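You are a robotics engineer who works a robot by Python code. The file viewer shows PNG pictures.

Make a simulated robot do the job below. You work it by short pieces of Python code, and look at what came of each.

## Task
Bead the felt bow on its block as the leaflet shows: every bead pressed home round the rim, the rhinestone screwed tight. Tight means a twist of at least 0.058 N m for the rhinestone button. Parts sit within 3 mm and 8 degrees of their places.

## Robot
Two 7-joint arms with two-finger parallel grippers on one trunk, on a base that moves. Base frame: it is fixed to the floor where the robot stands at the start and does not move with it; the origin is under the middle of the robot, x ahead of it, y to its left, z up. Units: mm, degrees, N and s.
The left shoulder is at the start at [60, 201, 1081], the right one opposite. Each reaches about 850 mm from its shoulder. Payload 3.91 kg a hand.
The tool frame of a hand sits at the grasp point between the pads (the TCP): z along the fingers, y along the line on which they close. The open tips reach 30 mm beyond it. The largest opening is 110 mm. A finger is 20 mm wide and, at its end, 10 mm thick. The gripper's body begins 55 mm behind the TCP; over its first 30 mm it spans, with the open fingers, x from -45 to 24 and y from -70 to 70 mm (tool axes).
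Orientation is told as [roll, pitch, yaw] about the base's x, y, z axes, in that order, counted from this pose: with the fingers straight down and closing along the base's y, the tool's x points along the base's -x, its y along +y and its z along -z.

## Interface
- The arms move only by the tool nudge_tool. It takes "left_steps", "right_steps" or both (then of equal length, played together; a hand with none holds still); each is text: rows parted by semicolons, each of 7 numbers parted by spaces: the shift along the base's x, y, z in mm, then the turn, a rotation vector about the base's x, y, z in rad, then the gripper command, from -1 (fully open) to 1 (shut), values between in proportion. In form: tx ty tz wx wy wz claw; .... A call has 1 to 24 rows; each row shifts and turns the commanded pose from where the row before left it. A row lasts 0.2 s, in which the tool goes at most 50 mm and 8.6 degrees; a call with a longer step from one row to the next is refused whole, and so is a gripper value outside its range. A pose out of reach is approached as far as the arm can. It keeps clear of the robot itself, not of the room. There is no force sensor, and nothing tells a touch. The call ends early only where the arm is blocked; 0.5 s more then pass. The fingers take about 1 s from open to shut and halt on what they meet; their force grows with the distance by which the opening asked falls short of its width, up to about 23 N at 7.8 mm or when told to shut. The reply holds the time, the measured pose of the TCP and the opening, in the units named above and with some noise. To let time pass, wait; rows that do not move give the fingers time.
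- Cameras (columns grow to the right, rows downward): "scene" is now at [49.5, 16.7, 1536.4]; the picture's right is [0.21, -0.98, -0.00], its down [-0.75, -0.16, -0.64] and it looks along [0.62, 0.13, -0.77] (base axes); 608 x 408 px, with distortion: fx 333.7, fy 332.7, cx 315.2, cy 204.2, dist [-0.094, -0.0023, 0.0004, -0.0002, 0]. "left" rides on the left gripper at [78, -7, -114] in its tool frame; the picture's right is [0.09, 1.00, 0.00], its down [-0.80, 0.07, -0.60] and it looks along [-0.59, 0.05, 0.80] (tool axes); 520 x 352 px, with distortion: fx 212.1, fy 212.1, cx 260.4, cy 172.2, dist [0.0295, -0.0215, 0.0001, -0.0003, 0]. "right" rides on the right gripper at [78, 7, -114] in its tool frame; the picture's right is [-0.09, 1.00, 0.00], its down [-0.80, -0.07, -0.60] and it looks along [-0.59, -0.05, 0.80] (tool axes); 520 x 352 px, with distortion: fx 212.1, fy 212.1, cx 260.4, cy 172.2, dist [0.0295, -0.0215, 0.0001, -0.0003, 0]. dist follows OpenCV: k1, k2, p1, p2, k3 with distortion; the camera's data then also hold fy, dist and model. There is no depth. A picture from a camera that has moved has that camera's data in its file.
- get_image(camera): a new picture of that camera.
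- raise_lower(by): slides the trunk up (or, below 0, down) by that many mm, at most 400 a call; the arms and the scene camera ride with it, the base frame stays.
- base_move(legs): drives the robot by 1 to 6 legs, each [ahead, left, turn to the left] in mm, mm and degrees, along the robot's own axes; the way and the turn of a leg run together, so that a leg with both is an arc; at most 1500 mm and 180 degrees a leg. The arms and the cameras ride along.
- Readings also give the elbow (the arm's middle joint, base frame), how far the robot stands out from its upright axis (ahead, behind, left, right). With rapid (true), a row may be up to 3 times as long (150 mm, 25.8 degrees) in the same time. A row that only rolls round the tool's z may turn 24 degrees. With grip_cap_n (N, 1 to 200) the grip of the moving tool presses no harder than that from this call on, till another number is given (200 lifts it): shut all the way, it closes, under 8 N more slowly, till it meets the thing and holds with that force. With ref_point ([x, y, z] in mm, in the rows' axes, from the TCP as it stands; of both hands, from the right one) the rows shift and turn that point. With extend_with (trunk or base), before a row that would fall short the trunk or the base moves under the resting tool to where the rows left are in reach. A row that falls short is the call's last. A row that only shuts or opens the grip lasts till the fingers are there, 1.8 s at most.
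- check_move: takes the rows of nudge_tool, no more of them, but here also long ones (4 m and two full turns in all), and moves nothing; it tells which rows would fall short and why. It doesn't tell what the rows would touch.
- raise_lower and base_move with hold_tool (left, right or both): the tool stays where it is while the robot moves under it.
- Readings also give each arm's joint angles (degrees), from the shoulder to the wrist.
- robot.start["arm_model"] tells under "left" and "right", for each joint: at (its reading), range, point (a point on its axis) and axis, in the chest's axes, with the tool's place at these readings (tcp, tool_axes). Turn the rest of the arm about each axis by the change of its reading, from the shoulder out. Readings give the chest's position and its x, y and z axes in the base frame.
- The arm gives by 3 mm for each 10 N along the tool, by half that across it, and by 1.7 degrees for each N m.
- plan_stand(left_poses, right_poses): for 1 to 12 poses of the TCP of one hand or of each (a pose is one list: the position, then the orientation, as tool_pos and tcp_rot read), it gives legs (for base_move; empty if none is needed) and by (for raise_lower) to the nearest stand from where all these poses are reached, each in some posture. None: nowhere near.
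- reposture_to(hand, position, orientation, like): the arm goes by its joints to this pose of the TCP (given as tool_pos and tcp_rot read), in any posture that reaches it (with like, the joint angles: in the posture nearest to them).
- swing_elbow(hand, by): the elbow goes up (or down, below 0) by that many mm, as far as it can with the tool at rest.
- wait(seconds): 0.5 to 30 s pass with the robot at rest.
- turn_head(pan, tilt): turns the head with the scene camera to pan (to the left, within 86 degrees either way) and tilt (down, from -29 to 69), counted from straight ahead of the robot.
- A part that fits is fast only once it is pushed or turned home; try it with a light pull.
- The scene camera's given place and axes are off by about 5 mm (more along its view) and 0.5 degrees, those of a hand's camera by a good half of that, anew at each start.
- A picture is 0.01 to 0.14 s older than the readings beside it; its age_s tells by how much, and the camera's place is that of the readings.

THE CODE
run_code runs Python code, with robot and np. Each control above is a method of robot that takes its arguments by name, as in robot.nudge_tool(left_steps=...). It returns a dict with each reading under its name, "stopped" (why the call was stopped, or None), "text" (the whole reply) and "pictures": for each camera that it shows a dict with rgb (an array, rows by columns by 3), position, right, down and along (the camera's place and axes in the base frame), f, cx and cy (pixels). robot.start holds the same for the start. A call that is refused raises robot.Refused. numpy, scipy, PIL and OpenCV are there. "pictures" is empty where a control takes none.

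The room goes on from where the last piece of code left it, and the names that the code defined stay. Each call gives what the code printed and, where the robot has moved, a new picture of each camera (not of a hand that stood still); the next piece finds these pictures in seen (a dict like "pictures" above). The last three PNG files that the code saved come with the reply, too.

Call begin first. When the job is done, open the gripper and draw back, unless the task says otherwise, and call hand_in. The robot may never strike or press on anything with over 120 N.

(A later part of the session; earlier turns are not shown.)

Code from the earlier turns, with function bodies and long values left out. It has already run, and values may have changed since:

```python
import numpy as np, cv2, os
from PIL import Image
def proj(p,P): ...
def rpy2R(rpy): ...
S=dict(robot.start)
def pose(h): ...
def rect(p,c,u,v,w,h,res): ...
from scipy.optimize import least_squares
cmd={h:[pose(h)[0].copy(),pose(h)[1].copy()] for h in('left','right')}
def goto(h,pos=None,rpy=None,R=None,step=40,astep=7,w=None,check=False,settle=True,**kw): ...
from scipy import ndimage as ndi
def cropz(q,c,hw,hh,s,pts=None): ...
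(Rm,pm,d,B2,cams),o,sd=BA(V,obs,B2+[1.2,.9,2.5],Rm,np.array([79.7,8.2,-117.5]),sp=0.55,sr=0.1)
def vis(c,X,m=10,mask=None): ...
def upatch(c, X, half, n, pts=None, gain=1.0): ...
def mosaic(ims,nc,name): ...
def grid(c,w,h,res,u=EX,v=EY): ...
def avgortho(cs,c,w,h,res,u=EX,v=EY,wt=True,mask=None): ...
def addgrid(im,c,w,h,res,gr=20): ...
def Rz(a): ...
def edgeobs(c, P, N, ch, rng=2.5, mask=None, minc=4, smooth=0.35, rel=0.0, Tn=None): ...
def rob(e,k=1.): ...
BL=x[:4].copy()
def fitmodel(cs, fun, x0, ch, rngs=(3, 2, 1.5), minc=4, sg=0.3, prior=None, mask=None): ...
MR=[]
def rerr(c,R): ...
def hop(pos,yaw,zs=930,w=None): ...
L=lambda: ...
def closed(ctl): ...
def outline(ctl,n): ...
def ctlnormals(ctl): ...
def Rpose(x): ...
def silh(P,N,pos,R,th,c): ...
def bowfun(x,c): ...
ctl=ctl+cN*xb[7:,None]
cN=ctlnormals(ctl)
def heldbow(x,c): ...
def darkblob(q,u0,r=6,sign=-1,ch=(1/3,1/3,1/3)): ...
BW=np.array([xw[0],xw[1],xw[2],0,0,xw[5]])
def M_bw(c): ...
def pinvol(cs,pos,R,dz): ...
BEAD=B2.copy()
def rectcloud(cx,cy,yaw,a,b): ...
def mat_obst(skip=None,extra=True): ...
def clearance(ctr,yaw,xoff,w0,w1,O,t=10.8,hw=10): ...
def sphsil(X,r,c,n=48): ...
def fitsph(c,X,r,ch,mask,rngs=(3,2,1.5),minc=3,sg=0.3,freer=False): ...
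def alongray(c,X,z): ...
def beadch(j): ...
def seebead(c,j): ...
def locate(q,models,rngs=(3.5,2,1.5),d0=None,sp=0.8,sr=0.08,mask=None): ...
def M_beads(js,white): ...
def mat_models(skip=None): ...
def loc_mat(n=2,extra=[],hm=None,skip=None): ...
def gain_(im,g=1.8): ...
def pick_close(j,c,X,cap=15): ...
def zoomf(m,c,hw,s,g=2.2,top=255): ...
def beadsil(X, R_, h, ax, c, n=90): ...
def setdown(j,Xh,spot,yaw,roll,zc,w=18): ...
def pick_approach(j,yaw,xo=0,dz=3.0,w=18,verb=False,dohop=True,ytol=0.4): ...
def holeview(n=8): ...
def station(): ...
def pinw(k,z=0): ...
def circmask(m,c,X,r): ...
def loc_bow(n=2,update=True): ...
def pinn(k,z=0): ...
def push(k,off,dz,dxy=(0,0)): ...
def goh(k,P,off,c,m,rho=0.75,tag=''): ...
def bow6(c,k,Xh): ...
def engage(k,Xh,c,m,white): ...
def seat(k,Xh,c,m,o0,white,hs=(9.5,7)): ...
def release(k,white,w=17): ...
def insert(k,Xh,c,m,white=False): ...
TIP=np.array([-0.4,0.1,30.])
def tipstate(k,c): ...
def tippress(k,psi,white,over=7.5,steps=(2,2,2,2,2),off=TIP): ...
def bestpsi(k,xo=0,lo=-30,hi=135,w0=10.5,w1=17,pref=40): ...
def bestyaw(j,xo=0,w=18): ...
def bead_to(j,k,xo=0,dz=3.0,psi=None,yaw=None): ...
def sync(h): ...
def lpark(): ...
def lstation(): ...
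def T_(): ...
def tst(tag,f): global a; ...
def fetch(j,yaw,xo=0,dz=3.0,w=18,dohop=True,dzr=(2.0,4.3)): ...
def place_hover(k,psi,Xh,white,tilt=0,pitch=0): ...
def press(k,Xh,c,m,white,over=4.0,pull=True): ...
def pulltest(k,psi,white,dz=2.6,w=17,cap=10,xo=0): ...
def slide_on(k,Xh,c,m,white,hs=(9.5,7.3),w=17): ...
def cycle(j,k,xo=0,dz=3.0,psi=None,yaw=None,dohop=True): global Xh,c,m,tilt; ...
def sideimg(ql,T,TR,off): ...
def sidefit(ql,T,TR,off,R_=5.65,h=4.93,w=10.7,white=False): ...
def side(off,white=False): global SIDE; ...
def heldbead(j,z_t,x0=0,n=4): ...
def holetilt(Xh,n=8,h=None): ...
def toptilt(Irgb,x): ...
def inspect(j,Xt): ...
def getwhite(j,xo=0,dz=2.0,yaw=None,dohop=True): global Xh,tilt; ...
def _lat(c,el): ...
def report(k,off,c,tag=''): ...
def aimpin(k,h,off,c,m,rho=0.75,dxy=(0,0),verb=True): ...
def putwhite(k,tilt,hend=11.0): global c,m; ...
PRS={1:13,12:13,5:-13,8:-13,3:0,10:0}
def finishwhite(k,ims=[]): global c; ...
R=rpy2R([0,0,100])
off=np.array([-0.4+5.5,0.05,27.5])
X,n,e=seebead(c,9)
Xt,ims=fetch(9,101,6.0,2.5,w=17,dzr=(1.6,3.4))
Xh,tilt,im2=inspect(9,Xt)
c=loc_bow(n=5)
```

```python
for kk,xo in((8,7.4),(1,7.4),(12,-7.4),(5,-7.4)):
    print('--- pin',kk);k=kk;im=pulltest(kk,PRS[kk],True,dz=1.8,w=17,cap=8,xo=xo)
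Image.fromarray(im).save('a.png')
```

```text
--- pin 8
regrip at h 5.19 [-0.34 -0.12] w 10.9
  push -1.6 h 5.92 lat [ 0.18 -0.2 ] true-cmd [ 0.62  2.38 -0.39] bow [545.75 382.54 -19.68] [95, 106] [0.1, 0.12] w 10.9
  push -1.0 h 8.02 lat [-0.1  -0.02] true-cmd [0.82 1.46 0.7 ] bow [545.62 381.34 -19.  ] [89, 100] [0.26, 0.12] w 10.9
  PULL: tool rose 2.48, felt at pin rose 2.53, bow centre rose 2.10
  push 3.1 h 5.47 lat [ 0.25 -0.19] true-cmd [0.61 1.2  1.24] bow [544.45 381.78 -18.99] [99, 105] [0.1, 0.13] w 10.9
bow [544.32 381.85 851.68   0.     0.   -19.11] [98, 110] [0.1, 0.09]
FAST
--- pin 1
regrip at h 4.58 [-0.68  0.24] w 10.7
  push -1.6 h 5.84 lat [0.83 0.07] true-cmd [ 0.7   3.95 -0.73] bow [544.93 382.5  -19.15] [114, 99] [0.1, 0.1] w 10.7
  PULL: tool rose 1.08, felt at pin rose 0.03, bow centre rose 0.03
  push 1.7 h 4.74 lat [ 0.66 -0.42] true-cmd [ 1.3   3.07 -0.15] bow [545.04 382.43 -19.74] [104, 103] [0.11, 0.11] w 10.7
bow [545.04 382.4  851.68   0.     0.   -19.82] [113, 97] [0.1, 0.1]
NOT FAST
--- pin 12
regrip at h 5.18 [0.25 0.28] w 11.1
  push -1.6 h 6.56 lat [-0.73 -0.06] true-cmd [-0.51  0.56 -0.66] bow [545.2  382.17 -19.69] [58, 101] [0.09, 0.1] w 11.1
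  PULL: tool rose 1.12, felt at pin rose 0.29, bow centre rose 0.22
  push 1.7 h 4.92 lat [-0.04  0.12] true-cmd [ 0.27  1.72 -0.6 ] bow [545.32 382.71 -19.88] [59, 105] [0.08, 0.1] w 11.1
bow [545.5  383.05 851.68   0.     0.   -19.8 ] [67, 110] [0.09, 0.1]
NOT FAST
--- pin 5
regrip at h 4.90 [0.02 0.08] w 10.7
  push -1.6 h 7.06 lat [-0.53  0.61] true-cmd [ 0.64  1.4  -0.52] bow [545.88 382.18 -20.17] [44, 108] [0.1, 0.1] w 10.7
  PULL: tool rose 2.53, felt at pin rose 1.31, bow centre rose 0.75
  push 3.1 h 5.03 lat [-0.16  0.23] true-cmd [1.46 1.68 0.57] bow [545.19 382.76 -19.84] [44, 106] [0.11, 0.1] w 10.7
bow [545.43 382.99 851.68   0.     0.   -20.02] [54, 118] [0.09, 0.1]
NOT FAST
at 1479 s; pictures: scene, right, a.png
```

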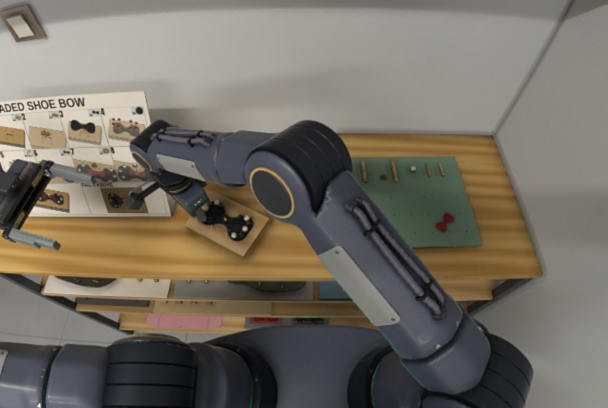

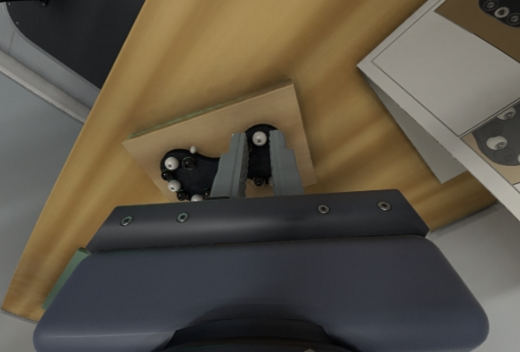

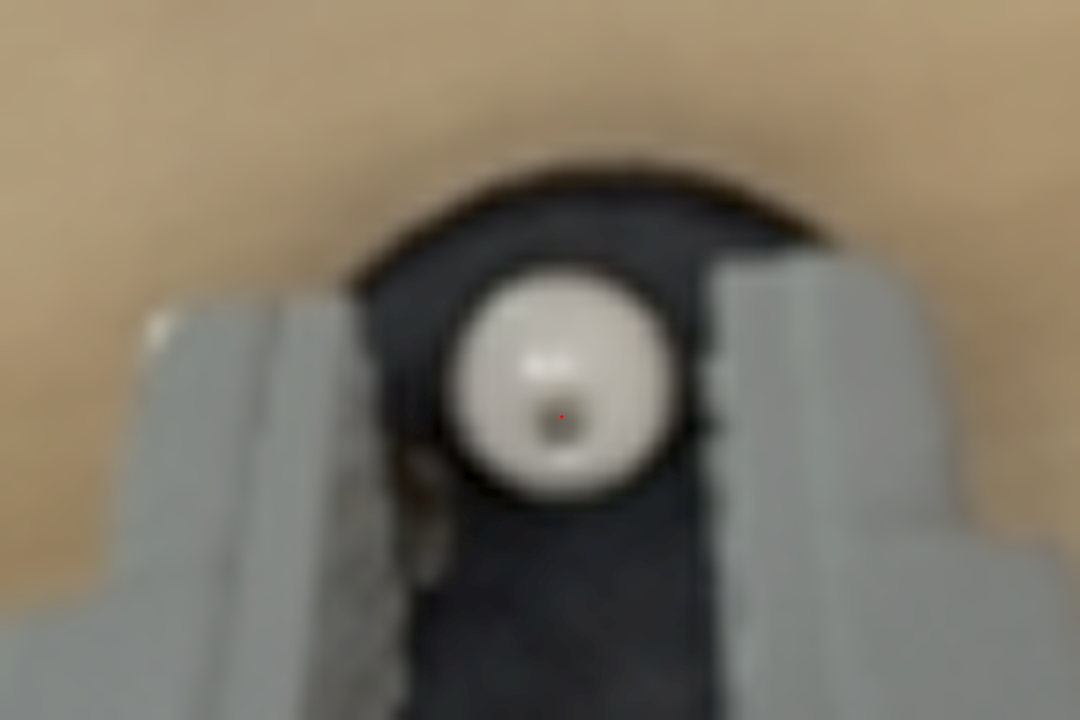

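```python
PS2={1:13,8:-13,5:167,12:193}
for kk in(1,):
    k=kk;_=tippress(kk,PS2[kk],True,over=8.5,steps=(1,1,1,1.2,1.5,2,2,2),off=TIP+[6,0,0])
    im=pulltest(kk,PS2[kk],True,dz=1.8,w=17,cap=8,xo=7.4)
Image.fromarray(im).save('a.png')
```

```text
press pin 1 (N, tip over bow plane, same by block only, over fitted felt):
[[ 2.28  5.34  8.34 12.09 16.79 23.48 30.11]
 [10.64 10.58 10.49 10.43 10.35 10.37 10.38]
 [10.82 10.7  10.66 10.59 10.49 10.57 10.59]
 [10.98 11.04 11.01 11.04 10.97 10.87 10.8 ]]
regrip at h 5.29 [-0.44  0.48] w 11.0
  push -1.6 h 5.63 lat [ 0.5  -0.09] true-cmd [ 1.18  2.43 -1.39] bow [545.71 382.3  -18.43] [113, 105] [0.18, 0.34] w 11.0
  PULL: tool rose 1.98, felt at pin rose 2.16, bow centre rose 1.79
  push 2.6 h 4.62 lat [ 0.62 -0.2 ] true-cmd [1.   2.41 0.17] bow [544.84 382.2  -18.44] [110, 104] [0.11, 0.16] w 11.0
bow [543.8  381.94 851.68   0.     0.   -19.85] [117, 105] [0.1, 0.17]
FAST
at 1506 s; pictures: scene, right, a.png
```

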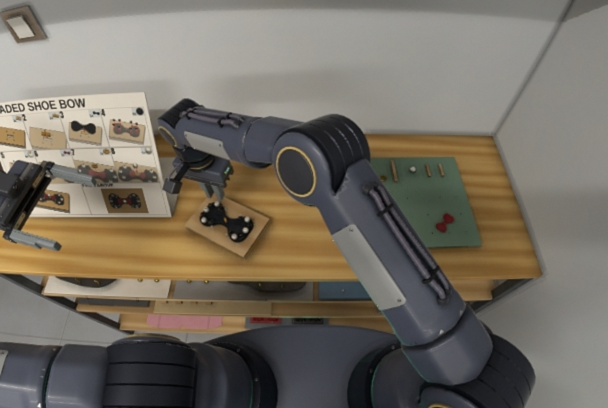

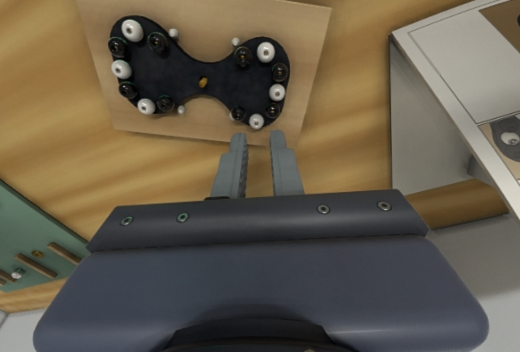

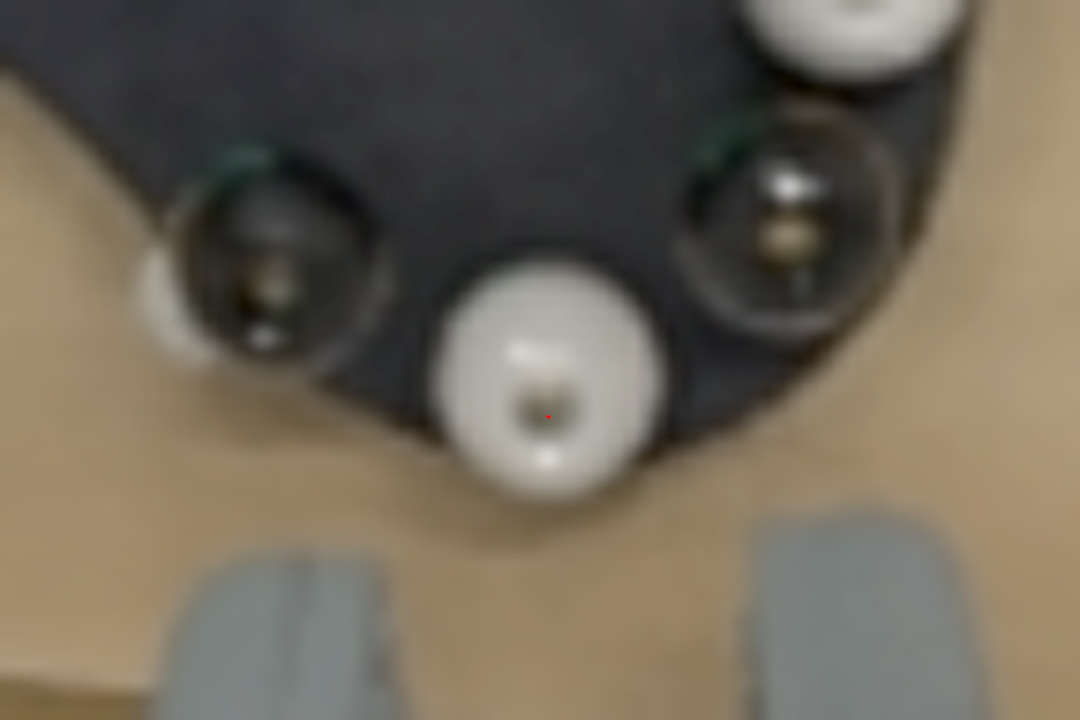

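```python
import inspect
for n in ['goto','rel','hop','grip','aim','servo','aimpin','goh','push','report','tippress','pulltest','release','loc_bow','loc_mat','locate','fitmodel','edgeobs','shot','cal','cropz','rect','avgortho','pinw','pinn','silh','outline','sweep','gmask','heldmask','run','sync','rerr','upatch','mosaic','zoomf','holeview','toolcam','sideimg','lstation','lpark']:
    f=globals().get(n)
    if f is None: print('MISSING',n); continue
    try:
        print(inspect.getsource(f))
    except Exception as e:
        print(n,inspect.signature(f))
print(pose('right'),cmd('right') if callable(cmd) else cmd)
```

```text
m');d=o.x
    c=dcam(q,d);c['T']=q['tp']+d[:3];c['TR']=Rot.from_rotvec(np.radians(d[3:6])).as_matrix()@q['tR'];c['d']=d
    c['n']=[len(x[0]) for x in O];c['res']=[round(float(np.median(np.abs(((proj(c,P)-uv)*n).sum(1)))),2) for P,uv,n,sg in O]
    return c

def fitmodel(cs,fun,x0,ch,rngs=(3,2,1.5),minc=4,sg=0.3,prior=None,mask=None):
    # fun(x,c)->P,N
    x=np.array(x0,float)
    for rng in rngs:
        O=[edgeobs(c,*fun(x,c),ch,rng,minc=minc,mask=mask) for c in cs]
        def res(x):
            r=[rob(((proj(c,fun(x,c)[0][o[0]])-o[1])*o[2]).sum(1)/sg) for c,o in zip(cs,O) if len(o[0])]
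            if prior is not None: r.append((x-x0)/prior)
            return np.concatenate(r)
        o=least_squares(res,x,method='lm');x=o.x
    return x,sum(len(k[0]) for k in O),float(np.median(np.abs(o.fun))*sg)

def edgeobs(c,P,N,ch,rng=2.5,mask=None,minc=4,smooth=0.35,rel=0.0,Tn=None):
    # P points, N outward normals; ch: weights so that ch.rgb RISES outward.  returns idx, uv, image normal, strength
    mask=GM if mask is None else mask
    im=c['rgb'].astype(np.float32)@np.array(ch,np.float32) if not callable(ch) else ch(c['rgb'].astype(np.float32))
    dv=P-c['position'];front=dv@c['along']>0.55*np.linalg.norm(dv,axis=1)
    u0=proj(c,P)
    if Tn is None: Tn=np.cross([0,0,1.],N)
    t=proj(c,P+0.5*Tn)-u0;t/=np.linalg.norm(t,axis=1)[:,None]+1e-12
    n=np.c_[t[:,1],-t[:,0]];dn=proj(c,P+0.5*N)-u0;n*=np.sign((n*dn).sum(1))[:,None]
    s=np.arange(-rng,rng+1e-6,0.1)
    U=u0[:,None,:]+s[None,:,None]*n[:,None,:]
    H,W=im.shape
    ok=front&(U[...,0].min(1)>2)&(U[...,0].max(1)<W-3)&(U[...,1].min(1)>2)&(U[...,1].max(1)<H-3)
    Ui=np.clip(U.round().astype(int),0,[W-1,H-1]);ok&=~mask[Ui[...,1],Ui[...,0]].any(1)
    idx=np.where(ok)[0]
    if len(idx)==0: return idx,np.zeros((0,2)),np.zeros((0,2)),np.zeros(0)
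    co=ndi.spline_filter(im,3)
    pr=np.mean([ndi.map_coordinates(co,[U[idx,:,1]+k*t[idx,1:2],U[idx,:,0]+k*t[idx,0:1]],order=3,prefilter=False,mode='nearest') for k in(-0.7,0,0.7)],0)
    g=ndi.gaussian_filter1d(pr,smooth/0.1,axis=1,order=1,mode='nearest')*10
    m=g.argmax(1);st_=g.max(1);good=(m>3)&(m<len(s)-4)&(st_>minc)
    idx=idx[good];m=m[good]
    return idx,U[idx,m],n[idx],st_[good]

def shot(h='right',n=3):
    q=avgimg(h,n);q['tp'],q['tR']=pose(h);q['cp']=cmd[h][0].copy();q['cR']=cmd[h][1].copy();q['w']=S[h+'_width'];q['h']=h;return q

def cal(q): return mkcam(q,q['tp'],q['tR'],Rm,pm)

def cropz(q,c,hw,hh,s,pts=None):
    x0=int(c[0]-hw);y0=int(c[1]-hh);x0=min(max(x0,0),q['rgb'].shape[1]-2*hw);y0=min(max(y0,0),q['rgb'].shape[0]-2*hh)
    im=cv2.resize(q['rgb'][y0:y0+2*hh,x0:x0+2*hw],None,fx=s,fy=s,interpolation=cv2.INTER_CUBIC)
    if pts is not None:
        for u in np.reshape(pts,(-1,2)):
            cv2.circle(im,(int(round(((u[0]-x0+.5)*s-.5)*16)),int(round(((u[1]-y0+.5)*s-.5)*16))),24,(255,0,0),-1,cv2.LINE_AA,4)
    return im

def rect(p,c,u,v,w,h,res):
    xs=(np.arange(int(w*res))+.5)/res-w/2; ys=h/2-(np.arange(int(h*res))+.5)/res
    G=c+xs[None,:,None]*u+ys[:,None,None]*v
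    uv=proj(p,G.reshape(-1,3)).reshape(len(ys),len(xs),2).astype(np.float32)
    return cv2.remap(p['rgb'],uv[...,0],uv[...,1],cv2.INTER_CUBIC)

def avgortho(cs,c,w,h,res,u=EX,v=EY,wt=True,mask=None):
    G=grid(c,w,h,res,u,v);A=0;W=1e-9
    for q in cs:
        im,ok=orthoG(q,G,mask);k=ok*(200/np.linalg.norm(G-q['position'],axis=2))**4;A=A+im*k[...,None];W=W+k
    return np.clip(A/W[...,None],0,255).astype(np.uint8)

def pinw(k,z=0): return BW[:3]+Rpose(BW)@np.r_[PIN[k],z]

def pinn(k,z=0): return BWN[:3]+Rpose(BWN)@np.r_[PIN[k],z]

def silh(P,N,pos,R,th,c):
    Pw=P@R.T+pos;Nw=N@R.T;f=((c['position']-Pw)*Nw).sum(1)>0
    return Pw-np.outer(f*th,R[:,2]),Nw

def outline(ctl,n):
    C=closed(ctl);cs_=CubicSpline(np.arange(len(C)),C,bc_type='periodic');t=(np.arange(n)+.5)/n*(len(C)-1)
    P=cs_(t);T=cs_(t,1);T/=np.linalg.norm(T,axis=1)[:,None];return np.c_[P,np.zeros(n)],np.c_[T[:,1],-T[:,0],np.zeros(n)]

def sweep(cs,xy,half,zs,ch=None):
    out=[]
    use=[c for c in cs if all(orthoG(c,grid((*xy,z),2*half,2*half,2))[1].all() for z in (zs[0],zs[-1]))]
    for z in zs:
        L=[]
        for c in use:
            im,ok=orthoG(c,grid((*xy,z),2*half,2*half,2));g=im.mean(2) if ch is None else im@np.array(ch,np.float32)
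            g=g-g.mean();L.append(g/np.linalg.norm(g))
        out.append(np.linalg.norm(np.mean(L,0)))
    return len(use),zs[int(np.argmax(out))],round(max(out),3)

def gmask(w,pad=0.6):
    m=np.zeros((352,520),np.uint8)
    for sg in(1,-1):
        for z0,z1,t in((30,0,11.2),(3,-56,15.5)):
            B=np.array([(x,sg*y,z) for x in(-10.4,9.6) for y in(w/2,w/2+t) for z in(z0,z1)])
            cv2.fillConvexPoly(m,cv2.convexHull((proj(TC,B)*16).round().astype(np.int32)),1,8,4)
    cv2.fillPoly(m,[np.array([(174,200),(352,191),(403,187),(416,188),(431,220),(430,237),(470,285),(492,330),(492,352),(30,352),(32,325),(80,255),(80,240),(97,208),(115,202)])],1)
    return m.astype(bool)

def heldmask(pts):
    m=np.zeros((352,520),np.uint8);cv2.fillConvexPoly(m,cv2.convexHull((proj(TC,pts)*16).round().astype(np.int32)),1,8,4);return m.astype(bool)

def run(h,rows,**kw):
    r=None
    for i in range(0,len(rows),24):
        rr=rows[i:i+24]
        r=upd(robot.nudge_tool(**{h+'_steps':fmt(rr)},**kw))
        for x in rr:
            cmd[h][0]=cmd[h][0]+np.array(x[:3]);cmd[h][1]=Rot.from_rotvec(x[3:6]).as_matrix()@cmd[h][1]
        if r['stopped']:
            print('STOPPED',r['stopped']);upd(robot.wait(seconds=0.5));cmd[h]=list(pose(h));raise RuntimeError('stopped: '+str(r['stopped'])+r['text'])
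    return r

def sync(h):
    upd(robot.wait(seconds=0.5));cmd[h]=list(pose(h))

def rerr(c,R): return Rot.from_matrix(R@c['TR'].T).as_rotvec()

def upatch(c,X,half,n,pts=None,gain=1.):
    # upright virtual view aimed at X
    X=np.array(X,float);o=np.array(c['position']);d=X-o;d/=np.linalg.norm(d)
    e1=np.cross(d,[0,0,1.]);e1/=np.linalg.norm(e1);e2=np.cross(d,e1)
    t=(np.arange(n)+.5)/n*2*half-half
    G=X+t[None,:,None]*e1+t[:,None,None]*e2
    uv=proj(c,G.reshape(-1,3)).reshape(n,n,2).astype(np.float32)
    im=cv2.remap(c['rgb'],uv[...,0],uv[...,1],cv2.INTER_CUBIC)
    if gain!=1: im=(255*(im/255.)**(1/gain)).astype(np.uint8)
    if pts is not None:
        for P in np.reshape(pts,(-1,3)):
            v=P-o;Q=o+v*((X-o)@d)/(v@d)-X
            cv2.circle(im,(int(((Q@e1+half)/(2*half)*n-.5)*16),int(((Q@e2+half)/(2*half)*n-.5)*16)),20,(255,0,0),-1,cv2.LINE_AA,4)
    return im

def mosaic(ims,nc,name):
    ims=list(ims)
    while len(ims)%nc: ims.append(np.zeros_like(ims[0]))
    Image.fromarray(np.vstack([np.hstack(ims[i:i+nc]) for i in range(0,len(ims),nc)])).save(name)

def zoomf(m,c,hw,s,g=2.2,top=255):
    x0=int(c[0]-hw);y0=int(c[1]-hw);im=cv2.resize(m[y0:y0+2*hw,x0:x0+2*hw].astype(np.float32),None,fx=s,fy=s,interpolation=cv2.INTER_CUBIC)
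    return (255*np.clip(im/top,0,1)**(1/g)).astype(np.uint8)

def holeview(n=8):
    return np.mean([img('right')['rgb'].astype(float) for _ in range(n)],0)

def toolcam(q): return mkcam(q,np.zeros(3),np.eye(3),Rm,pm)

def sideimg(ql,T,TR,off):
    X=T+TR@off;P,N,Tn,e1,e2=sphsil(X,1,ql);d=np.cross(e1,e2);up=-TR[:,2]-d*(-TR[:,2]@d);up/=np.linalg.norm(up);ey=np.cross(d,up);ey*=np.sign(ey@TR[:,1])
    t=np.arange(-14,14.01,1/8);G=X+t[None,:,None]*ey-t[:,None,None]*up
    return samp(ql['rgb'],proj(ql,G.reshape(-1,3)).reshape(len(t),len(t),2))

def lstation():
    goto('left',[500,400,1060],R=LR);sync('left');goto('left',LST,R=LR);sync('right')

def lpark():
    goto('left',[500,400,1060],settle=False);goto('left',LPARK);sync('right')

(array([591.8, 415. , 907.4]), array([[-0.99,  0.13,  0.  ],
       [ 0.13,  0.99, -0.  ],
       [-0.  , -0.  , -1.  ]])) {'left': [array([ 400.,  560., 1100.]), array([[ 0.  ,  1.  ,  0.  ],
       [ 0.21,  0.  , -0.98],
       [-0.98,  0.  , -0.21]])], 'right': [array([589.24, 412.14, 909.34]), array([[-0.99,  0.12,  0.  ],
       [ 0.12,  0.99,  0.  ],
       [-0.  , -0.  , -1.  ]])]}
at 1506 s; pictures: none, as the robot has not moved
```

```python
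p=cmd['right'][0]
goto('right',[p[0],p[1],938])
goto('right',[540,360,938],rpy=[0,0,80],settle=False)
goto('right',[520,350,938],rpy=[0,0,170])
print(S['text'] if 'text' in S else '')
kk=12;k=kk
tippress(kk,PS2[kk],True,over=8.5,steps=(1,1,1,1.2,1.5,2,2,2),off=TIP+[6,0,0])
im=pulltest(kk,PS2[kk],True,dz=1.8,w=17,cap=8,xo=7.4)
Image.fromarray(im).save('p12.png')
```

```text
time: 1514.1
left_tool_pos: [398.8, 563.3, 1100.1]
left_tcp_rot: [0.4, -77.8, -90.3]
left_width: 109.8
left_joint angles: [94.4, 51.7, 80.5, 81.6, 3.4, 111.2, -103.6]
left_elbow: [115.4, 637.3, 1188.3]
right_tool_pos: [521.6, 350.4, 938.0]
right_tcp_rot: [0.1, 0.0, 169.8]
right_width: 17.0
right_joint angles: [-26.7, 68.1, 37.6, 76.8, -51.7, 70.4, -82.0]
right_elbow: [510.2, 57.2, 1250.1]
trunk travel left (down, up): [-525.0, 65.0]
robot x, y, heading: [153.5, 112.2, 8.6]
stands out: [496.0, 287.0, 654.0, 293.0]
chest position: [156.0, 116.7, 1081.1]
chest axes: [[0.9883, 0.1528, -0.0016], [-0.1528, 0.9883, -0.0019], [0.0013, 0.0022, 1.0]]
head pan, tilt: [0.0, 58.0]
press pin 12 (N, tip over bow plane, same by block only, over fitted felt):
[[ 3.11  6.11  9.34 13.17 18.11 24.   30.38]
 [10.67 10.57 10.56 10.52 10.51 10.31 10.24]
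 [10.96 10.89 10.91 10.9  10.89 10.69 10.64]
 [11.02 10.88 10.85 10.82 10.83 10.91 10.79]]
regrip at h 5.66 [-0.71 -0.18] w 11.0
  push -1.6 h 7.13 lat [-0.53  0.06] true-cmd [ 1.38  1.8  -0.48] bow [544.89 382.96 -18.65] [116, 104] [0.17, 0.21] w 11.0
  PULL: tool rose 1.19, felt at pin rose 1.18, bow centre rose 0.62
  push 1.8 h 5.99 lat [-0.8   0.13] true-cmd [1.42 2.13 0.16] bow [544.95 382.85 -18.61] [102, 104] [0.1, 0.2] w 11.0
bow [545.04 382.86 851.68   0.     0.   -18.69] [117, 109] [0.1, 0.11]
FAST
at 1543 s; pictures: scene, right, p12.png
```

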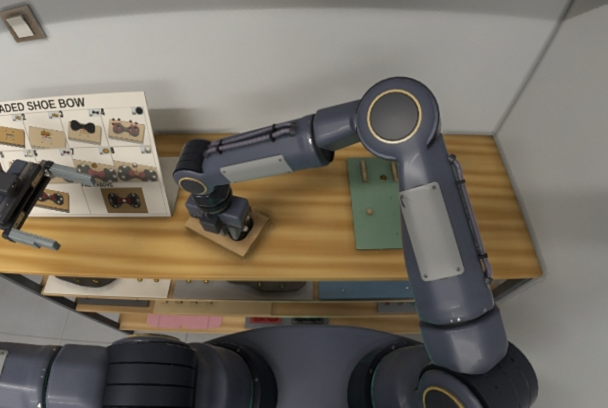

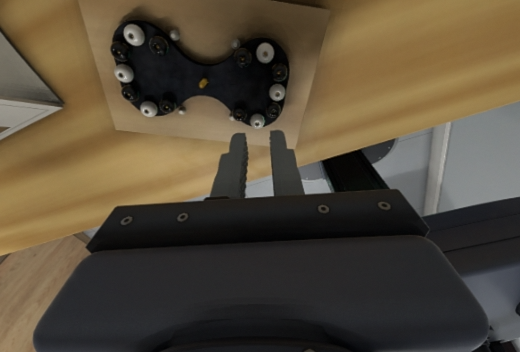

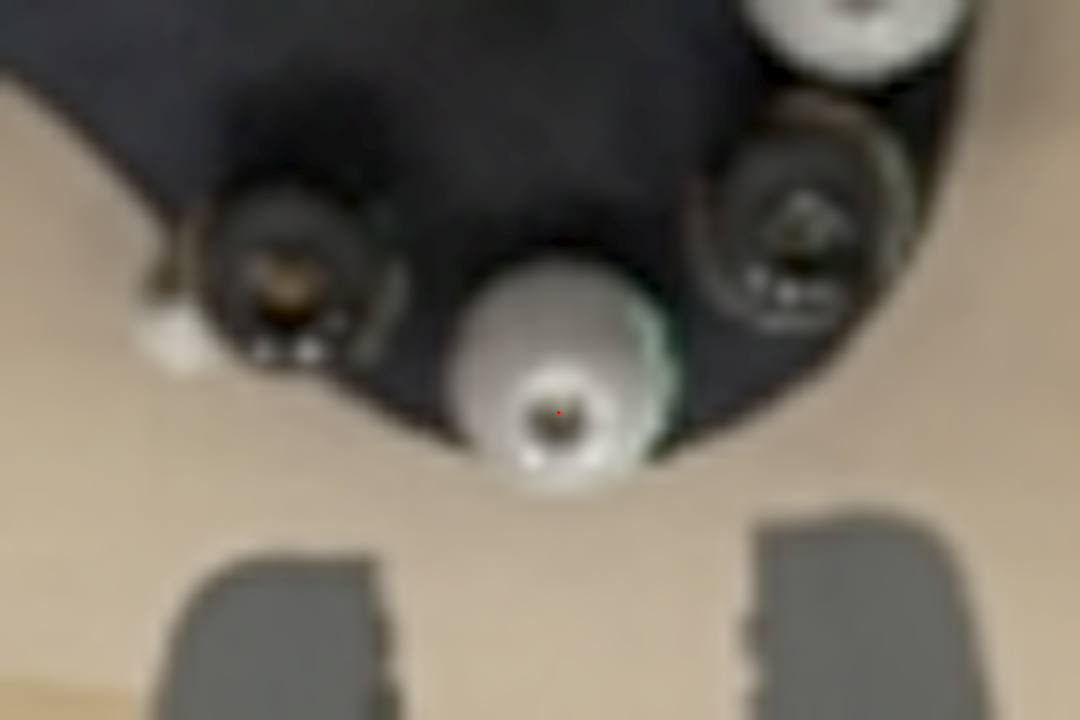

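```python
kk=5;k=kk
tippress(kk,PS2[kk],True,over=8.5,steps=(1,1,1,1.2,1.5,2,2,2),off=TIP+[6,0,0])
im=pulltest(kk,PS2[kk],True,dz=1.8,w=17,cap=8,xo=7.4)
Image.fromarray(im).save('p5.png')
```

```text
press pin 5 (N, tip over bow plane, same by block only, over fitted felt):
[[ 4.38  5.58  8.66 12.04 17.08 23.16 29.76]
 [11.37 10.73 10.68 10.5  10.53 10.39 10.39]
 [11.49 10.88 10.8  10.66 10.69 10.59 10.48]
 [11.53 11.15 10.98 10.87 10.92 10.93 11.06]]
regrip at h 5.45 [-0.28 -0.65] w 10.7
  push -1.6 h 7.59 lat [0.26 0.07] true-cmd [ 1.19  3.05 -0.59] bow [544.55 382.61 -19.57] [103, 104] [0.19, 0.21] w 10.7
  PULL: tool rose 2.20, felt at pin rose 2.23, bow centre rose 1.26
  push 2.8 h 5.47 lat [-0.18  0.17] true-cmd [0.67 2.67 0.08] bow [544.46 381.87 -19.2 ] [96, 102] [0.11, 0.11] w 10.7
bow [545.37 382.13 851.68   0.     0.   -18.82] [112, 111] [0.14, 0.1]
FAST
at 1573 s; pictures: scene, right, p5.png
```

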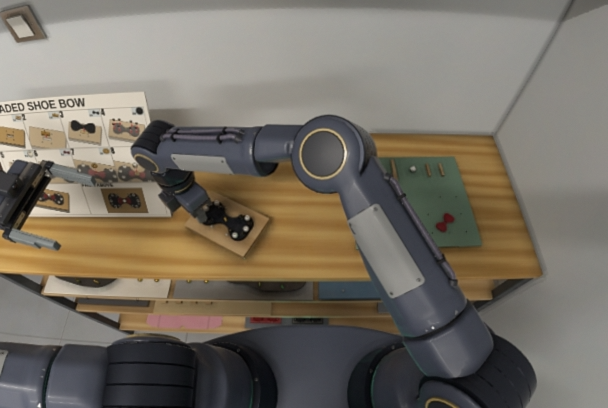

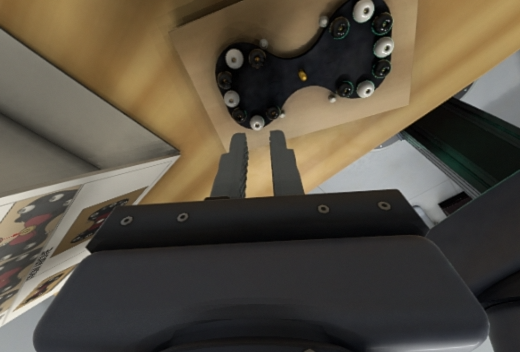

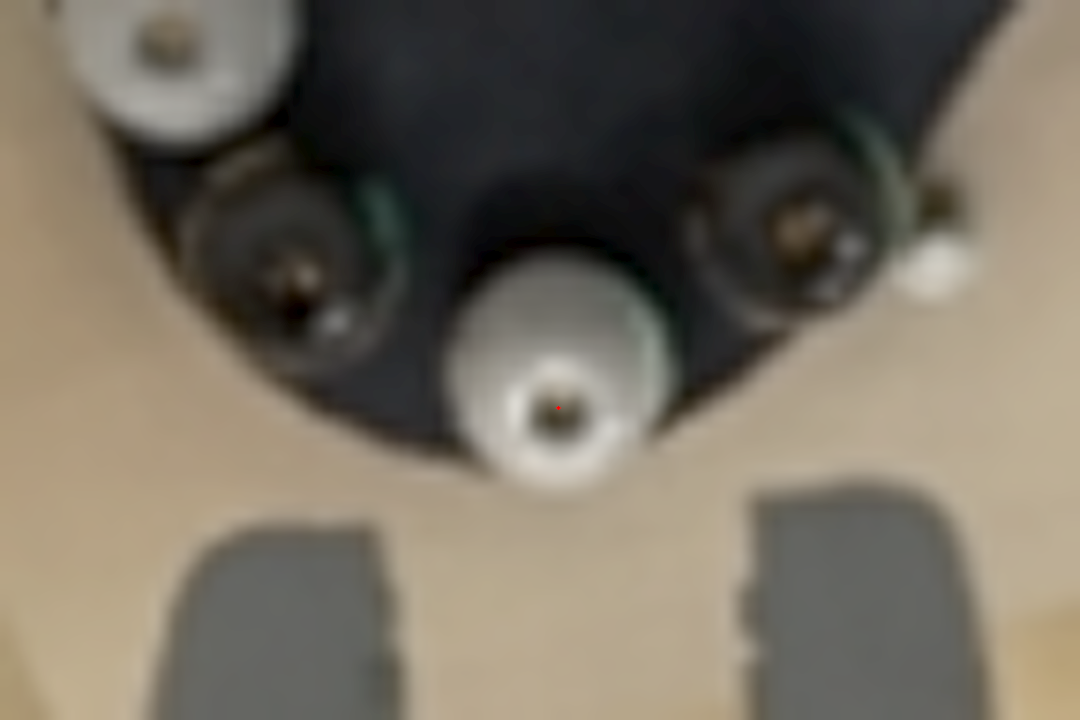

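```python
VST=[]
p=cmd['right'][0];goto('right',[p[0],p[1],915])
for yaw in (150,115,80,45,10,-25,-60):
    R=rpy2R([0,0,yaw]);P=np.array([544.3,382.4,912])-R@np.array([22,0,0])
    goto('right',P,R=R);c=loc_bow(n=4);VST.append(c);print(yaw,c['n'],c['res'],c['d'],BW[[0,1,5]])
mosaic([upatch(c,[544.3,382.4,858],14,300,pts=[[544.2,382.5,865],[544.2,382.5,851.7]],gain=1.5) for c in VST],4,'stud.png')
```

```text
150 [116, 132] [0.11, 0.1] [-0.28 -0.18 -0.34 -0.01  0.02 -0.04 -0.05 -0.23  0.07] [545.31 381.9  -18.75]
115 [114, 117] [0.16, 0.12] [-0.92  0.23 -0.37  0.01  0.02 -0.01  0.13 -0.15 -0.03] [545.45 381.75 -18.78]
80 [81, 104] [0.1, 0.1] [-1.15 -0.18  0.05 -0.01  0.02 -0.01  0.14  0.04 -0.06] [545.59 381.79 -18.84]
45 [111, 108] [0.09, 0.09] [ 0.59  0.52 -0.73  0.02 -0.01 -0.01  0.07 -0.07 -0.07] [545.66 381.72 -18.91]
10 [102, 131] [0.1, 0.1] [-1.04  0.5  -0.21  0.04  0.   -0.06  0.06  0.11  0.17] [545.72 381.83 -18.74]
-25 [113, 146] [0.11, 0.11] [-0.65  0.89  0.87  0.01 -0.02  0.    0.01  0.08 -0.05] [545.73 381.91 -18.78]
-60 [114, 123] [0.1, 0.11] [-1.1  -0.17 -0.15 -0.01 -0.    0.08  0.09  0.13  0.  ] [545.82 382.03 -18.78]
at 1587 s; pictures: scene, right, stud.png
```

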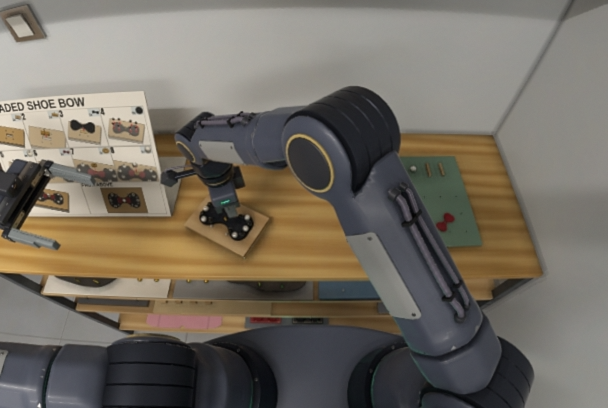

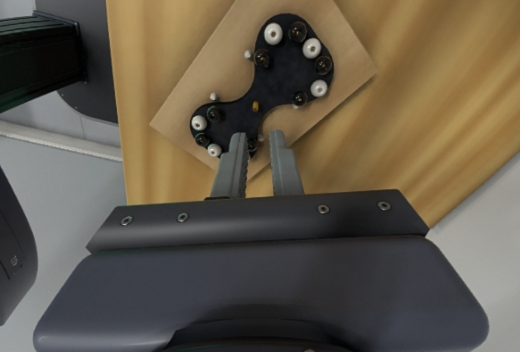

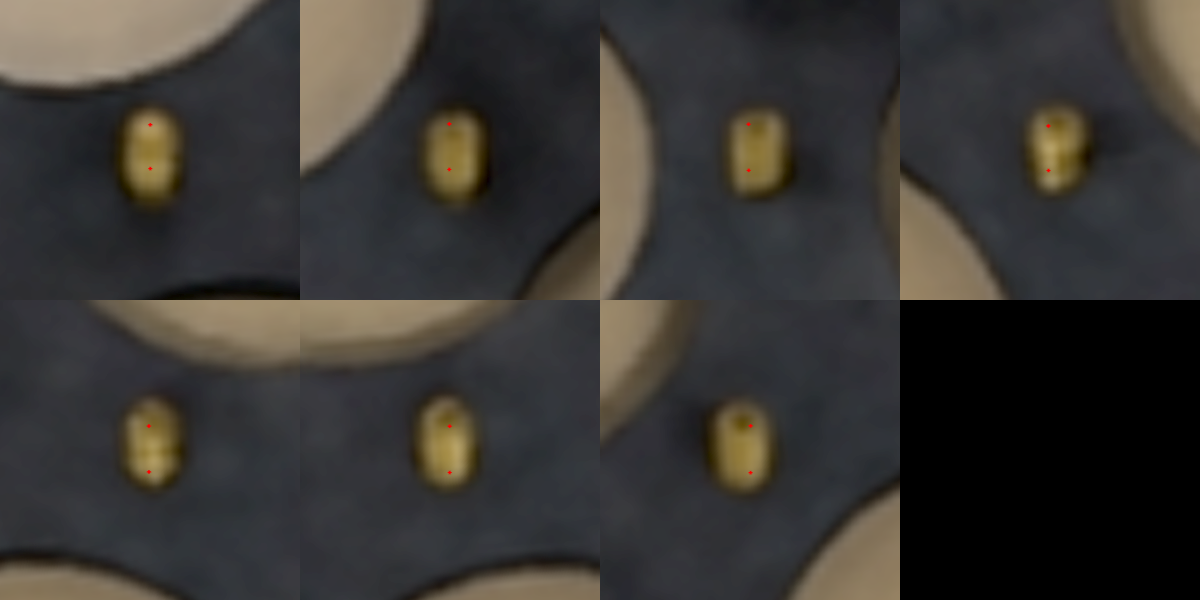

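```python
def cylsil(x,y,r,z0,z1,c,n=40,base=True,nside=6):
    # silhouette points of an upright cylinder: P,N,Tn
    th=np.linspace(0,2*np.pi,n,endpoint=False);N=np.c_[np.cos(th),np.sin(th),np.zeros(n)]
    v=np.array(c['position'])-[x,y,0];v[2]=0;v/=np.linalg.norm(v)
    near=N@v>0
    P=np.array([x,y,0])+r*N;P[:,2]=np.where(near,z0,z1)
    T=np.cross([0,0,1.],N)
    k=(~near)|base
    s=np.cross([0,0,1.],v);zs=np.linspace(z0,z1,nside+2)[1:-1]
    Ps=np.array([[x+sg*r*s[0],y+sg*r*s[1],z] for sg in(1,-1) for z in zs]);Ns=np.array([sg*s for sg in(1,-1) for z in zs]);Ts=np.tile([0,0,1.],(len(Ps),1))
    return np.r_[P[k],Ps],np.r_[N[k],Ns],np.r_[T[k],Ts]
def fitT(cs,fun,x0,ch,rngs=(3,2,1.5),minc=4,sg=0.3,prior=None,masks=None):
    x=np.array(x0,float);x0=x.copy()
    for rng in rngs:
        O=[];xs=x.copy()
        for i,c in enumerate(cs):
            P,N,T=fun(x,c);O.append(edgeobs(c,P,N,ch,rng,minc=minc,mask=None if masks is None else masks[i],Tn=T))
        def res(x):
            r=[rob(((proj(c,fun(x,c)[0][o[0]])-o[1])*o[2]).sum(1)/sg) for c,o in zip(cs,O) if len(o[0])]
            if prior is not None: r.append((x-x0)/prior)
            return np.concatenate(r)
        o=least_squares(res,x,method='lm');x=o.x
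    return x,sum(len(k[0]) for k in O),round(float(np.median(np.abs(o.fun))*sg),3)
def cylsil2(x,y,r,z0,z1,c,ref,n=40,base=True,nside=6):
    # as cylsil but with the angles tied to the view direction, so the point set is stable
    v=np.array(c['position'])-[ref[0],ref[1],0];a0=np.arctan2(v[1],v[0])
    th=(np.arange(n)+.5)/n*2*np.pi-np.pi/2;near=np.cos(th)>0;N=np.c_[np.cos(th+a0),np.sin(th+a0),np.zeros(n)]
    P=np.array([x,y,0])+r*N;P[:,2]=np.where(near,z0,z1);T=np.cross([0,0,1.],N);k=(~near)|base
    s=np.array([-np.sin(a0),np.cos(a0),0]);zs=np.linspace(z0,z1,nside+2)[1:-1]
    Ps=np.array([[x+sg*r*s[0],y+sg*r*s[1],z] for sg in(1,-1) for z in zs]);Ns=np.array([sg*s for sg in(1,-1) for z in zs]);Ts=np.tile([0,0,1.],(len(Ps),1))
    return np.r_[P[k],Ps],np.r_[N[k],Ns],np.r_[T[k],Ts]
xs_,n_,e_=fitT(VST,lambda x,c:cylsil2(x[0],x[1],x[2],x[4],x[3],c,(545,382),n=24),[545,382.2,2.1,865,851.7],(-0.6,-0.4,0),prior=np.array([2,2,.5,3,3]))
print(xs_,n_,e_)
STUD=np.array([xs_[0],xs_[1],xs_[3]])
mosaic([upatch(c,[545,382.2,858],10,300,pts=cylsil2(xs_[0],xs_[1],xs_[2],xs_[4],xs_[3],c,(545,382),n=24)[0],gain=1.5) for c in VST],4,'stud.png')
im=avgortho(cams,(630.5,-131.8,831.6),100,100,9);Image.fromarray(gain_(addgrid(im,(630.5,-131.8,831.6),100,100,9,10),1.4)).save('red.png')
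print(ctl,cN);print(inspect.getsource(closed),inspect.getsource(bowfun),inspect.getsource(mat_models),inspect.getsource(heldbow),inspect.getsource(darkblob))
```

```text
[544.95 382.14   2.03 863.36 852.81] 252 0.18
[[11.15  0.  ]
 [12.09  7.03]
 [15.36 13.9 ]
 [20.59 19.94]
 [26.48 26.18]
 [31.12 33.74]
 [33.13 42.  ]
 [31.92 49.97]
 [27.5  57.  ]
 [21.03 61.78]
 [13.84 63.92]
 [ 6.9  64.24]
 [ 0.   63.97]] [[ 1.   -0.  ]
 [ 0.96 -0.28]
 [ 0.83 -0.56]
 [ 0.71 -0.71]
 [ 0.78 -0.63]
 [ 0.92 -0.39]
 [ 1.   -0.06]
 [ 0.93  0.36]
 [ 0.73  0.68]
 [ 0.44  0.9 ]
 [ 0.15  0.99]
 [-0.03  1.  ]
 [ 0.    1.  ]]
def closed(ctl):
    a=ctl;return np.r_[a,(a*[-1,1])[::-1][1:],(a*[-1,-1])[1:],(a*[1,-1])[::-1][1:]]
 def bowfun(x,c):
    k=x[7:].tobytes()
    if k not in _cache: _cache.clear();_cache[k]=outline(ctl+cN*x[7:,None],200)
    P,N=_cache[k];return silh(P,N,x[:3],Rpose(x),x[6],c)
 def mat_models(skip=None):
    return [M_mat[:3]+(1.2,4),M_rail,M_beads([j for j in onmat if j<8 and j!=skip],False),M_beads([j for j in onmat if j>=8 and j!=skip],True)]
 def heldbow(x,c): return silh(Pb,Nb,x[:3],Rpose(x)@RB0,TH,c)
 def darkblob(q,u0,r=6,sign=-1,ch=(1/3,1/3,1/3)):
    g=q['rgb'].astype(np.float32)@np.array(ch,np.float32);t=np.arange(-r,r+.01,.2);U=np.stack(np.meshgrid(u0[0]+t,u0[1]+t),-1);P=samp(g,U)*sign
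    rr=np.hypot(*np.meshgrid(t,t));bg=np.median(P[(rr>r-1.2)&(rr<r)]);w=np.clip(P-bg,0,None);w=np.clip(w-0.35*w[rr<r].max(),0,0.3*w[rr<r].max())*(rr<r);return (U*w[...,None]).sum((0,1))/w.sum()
at 1587 s; pictures: stud.png, red.png
```

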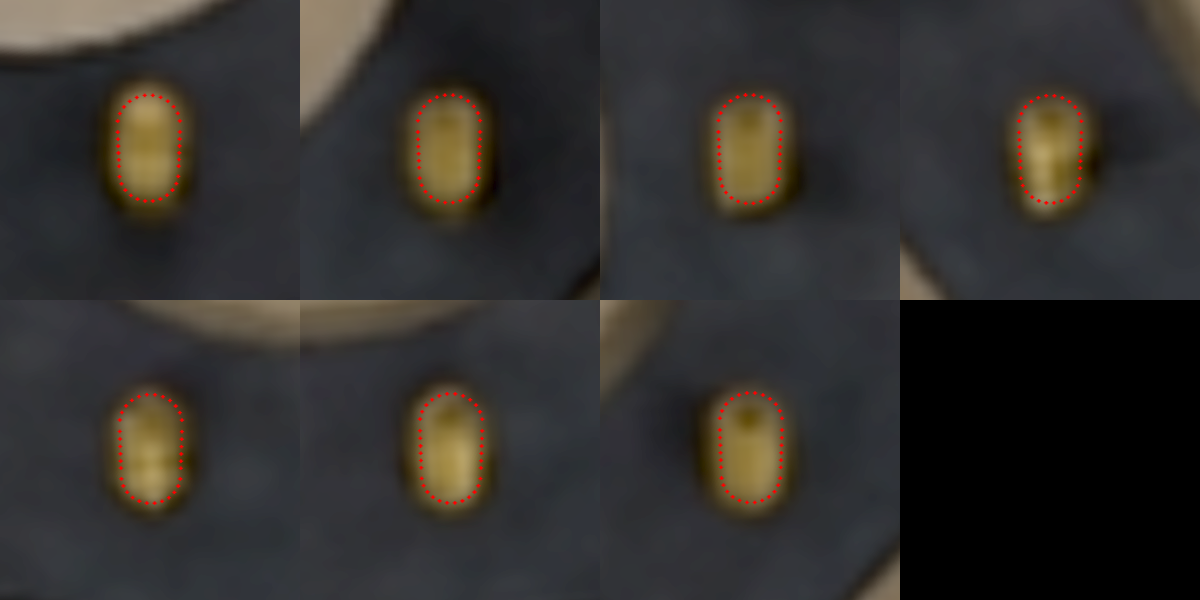

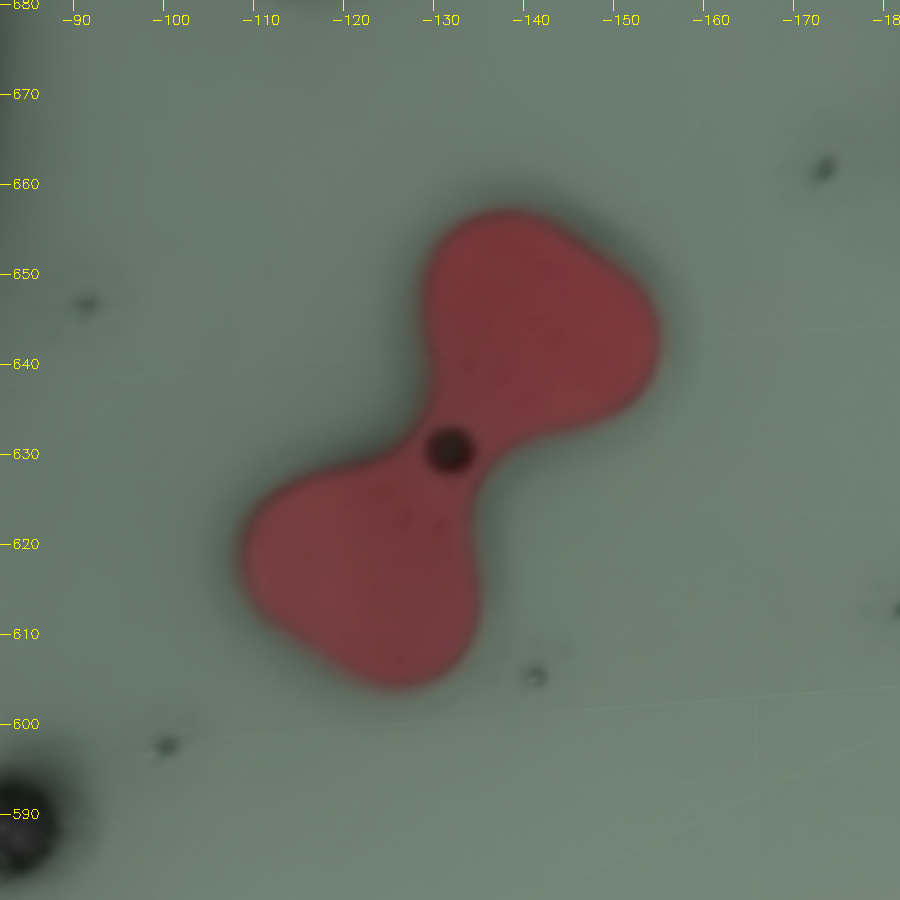

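```python
res_=9;c0r=np.array([630.5,-131.8,831.6])
G=grid(c0r,100,100,res_);mk=(im[...,0].astype(int)-im[...,1])>20
mk=ndi.binary_fill_holes(mk);pts=G[mk][:,:2];ctr=pts.mean(0);w_,v_=np.linalg.eigh(np.cov((pts-ctr).T));ax=v_[:,1]*np.sign(v_[1,1]);yawR=np.degrees(np.arctan2(ax[1],ax[0]))-90
print(ctr,yawR)
cn=cv2.findContours(mk.astype(np.uint8),cv2.RETR_EXTERNAL,cv2.CHAIN_APPROX_NONE)[0];cn=max(cn,key=len)[:,0];Q=(G[cn[:,1],cn[:,0],:2]-ctr)@Rz(yawR)[:2,:2]
Q=Q[(Q[:,0]>=0)&(Q[:,1]>=0)];Q=Q[np.argsort(np.arctan2(Q[:,1]+0,Q[:,0]+12))] if False else Q
# order along the chain
i0=np.argmin(Q[:,1]+0.01*Q[:,0]);ch_=[Q[i0]];rest=list(np.delete(Q,i0,0))
while rest:
    d=np.linalg.norm(np.array(rest)-ch_[-1],axis=1);j=int(d.argmin())
    if d[j]>1.5: break
    ch_.append(rest.pop(j))
ch_=np.array(ch_);s=np.r_[0,np.cumsum(np.linalg.norm(np.diff(ch_,axis=0),axis=1))];t=np.linspace(0,s[-1],10)
ctlR=np.c_[np.interp(t,s,ch_[:,0]),np.interp(t,s,ch_[:,1])];ctlR[0,1]=0;ctlR[-1,0]=0;cNR=ctlnormals(ctlR);print(ctlR,cNR)
_c2={}
def redfun(x,c):
    k=x[7:].tobytes()
    if k not in _c2: _c2.clear();_c2[k]=outline(ctlR+cNR*x[7:,None],120)
    P,N=_c2[k];return silh(P,N,x[:3],Rpose(x),x[6],c)
CR=[c for c in cams if vis(c,c0r,25) and np.linalg.norm(c['position']-c0r)<330];print(len(CR))
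x0=np.r_[ctr,831.6,0,0,yawR,3,np.zeros(10)]
xr,n_,e_=fitmodel(CR,redfun,x0,(-0.5,1,0),minc=5,prior=np.r_[3,3,3,4,4,5,2,np.ones(10)*2]);print(xr,n_,e_)
Pr,Nr=outline(ctlR+cNR*xr[7:,None],120);print(np.abs(Pr).max(0),ctlR+cNR*xr[7:,None])
mosaic([upatch(c,c0r,40,400,pts=redfun(xr,c)[0][::2],gain=1.5) for c in CR[:6]],3,'red.png')
```

```text
[ 630.65 -131.99] 55.565894304329674
[[ 4.68  0.  ]
 [ 5.57  4.44]
 [ 8.09  7.95]
 [11.03 11.18]
 [13.17 14.94]
 [13.73 19.31]
 [12.15 23.39]
 [ 8.81 26.17]
 [ 4.44 27.15]
 [ 0.   27.09]] [[ 1.   -0.  ]
 [ 0.91 -0.41]
 [ 0.73 -0.68]
 [ 0.78 -0.62]
 [ 0.94 -0.33]
 [ 0.99  0.11]
 [ 0.81  0.58]
 [ 0.42  0.91]
 [ 0.05  1.  ]
 [-0.    1.  ]]
9
[ 630.63 -131.95  832.07    0.2     0.34   55.72    2.9    -0.03    0.03    0.07    0.1     0.07    0.02   -0.2    -0.29   -0.26   -0.33] 1058 0.09734795053842905
[13.81 26.9   0.  ] [[ 4.65  0.  ]
 [ 5.6   4.43]
 [ 8.14  7.9 ]
 [11.11 11.12]
 [13.24 14.91]
 [13.74 19.32]
 [11.98 23.27]
 [ 8.69 25.91]
 [ 4.43 26.89]
 [ 0.   26.76]]
at 1587 s; pictures: red.png
```

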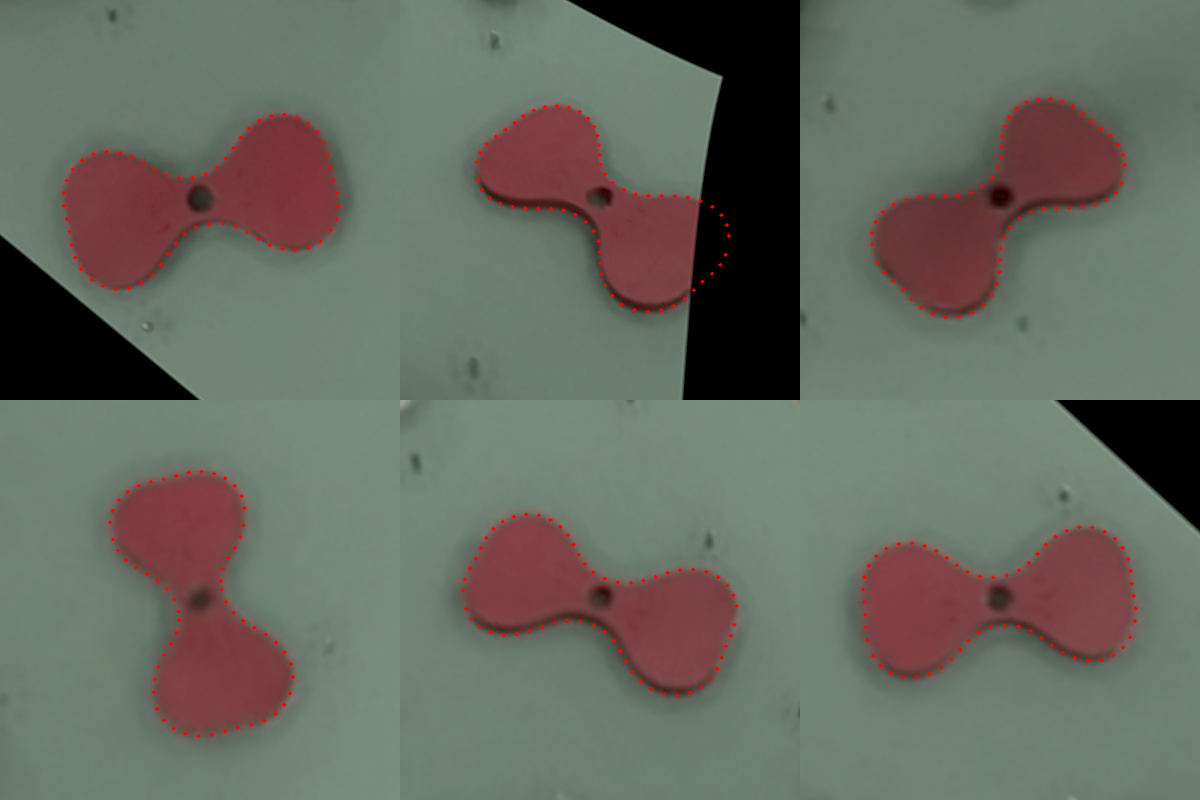

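```python
XR=xr[:6].copy();XR[3:5]=0;THR=2.95
print('clear',clearance(XR[:2],XR[5],0,53,63,mat_obst('red')))
def M_red(c):
    P,N=silh(Pr,Nr,XR[:3],Rpose(XR),THR,c);return P,N,(-0.5,1,0),0.35,5
Rg=rpy2R([0,0,XR[5]])
p=cmd['right'][0];goto('right',[p[0],p[1],945],settle=False)
goto('right',[590,150,950],rpy=[0,0,0],settle=False,w=63,grip_cap_n=15)
goto('right',[XR[0],XR[1],945],R=Rg,settle=False)
goto('right',[XR[0],XR[1],832+30+22],step=20)
LRd=lambda n=2: loc_mat(n,[M_red])
c=LRd(4);print(c['n'],c['res'],c['d'],c['T'],c['T']-cmd['right'][0],np.degrees(rerr(c,Rg)),c['w'])
Image.fromarray(cropz(c,(260,130),130,100,4,pts=proj(c,M_red(c)[0]))).save('red.png')
```

```text
clear 2.1008792472206066
[131, 120] [0.1, 0.1] [-0.27  1.45 -0.3   0.04  0.01 -0.01] [ 633.13 -129.75  886.7 ] [2.5 2.2 2.7] [ 0.27 -0.1  -0.06] 63.5
at 1594 s; pictures: scene, right, red.png
```

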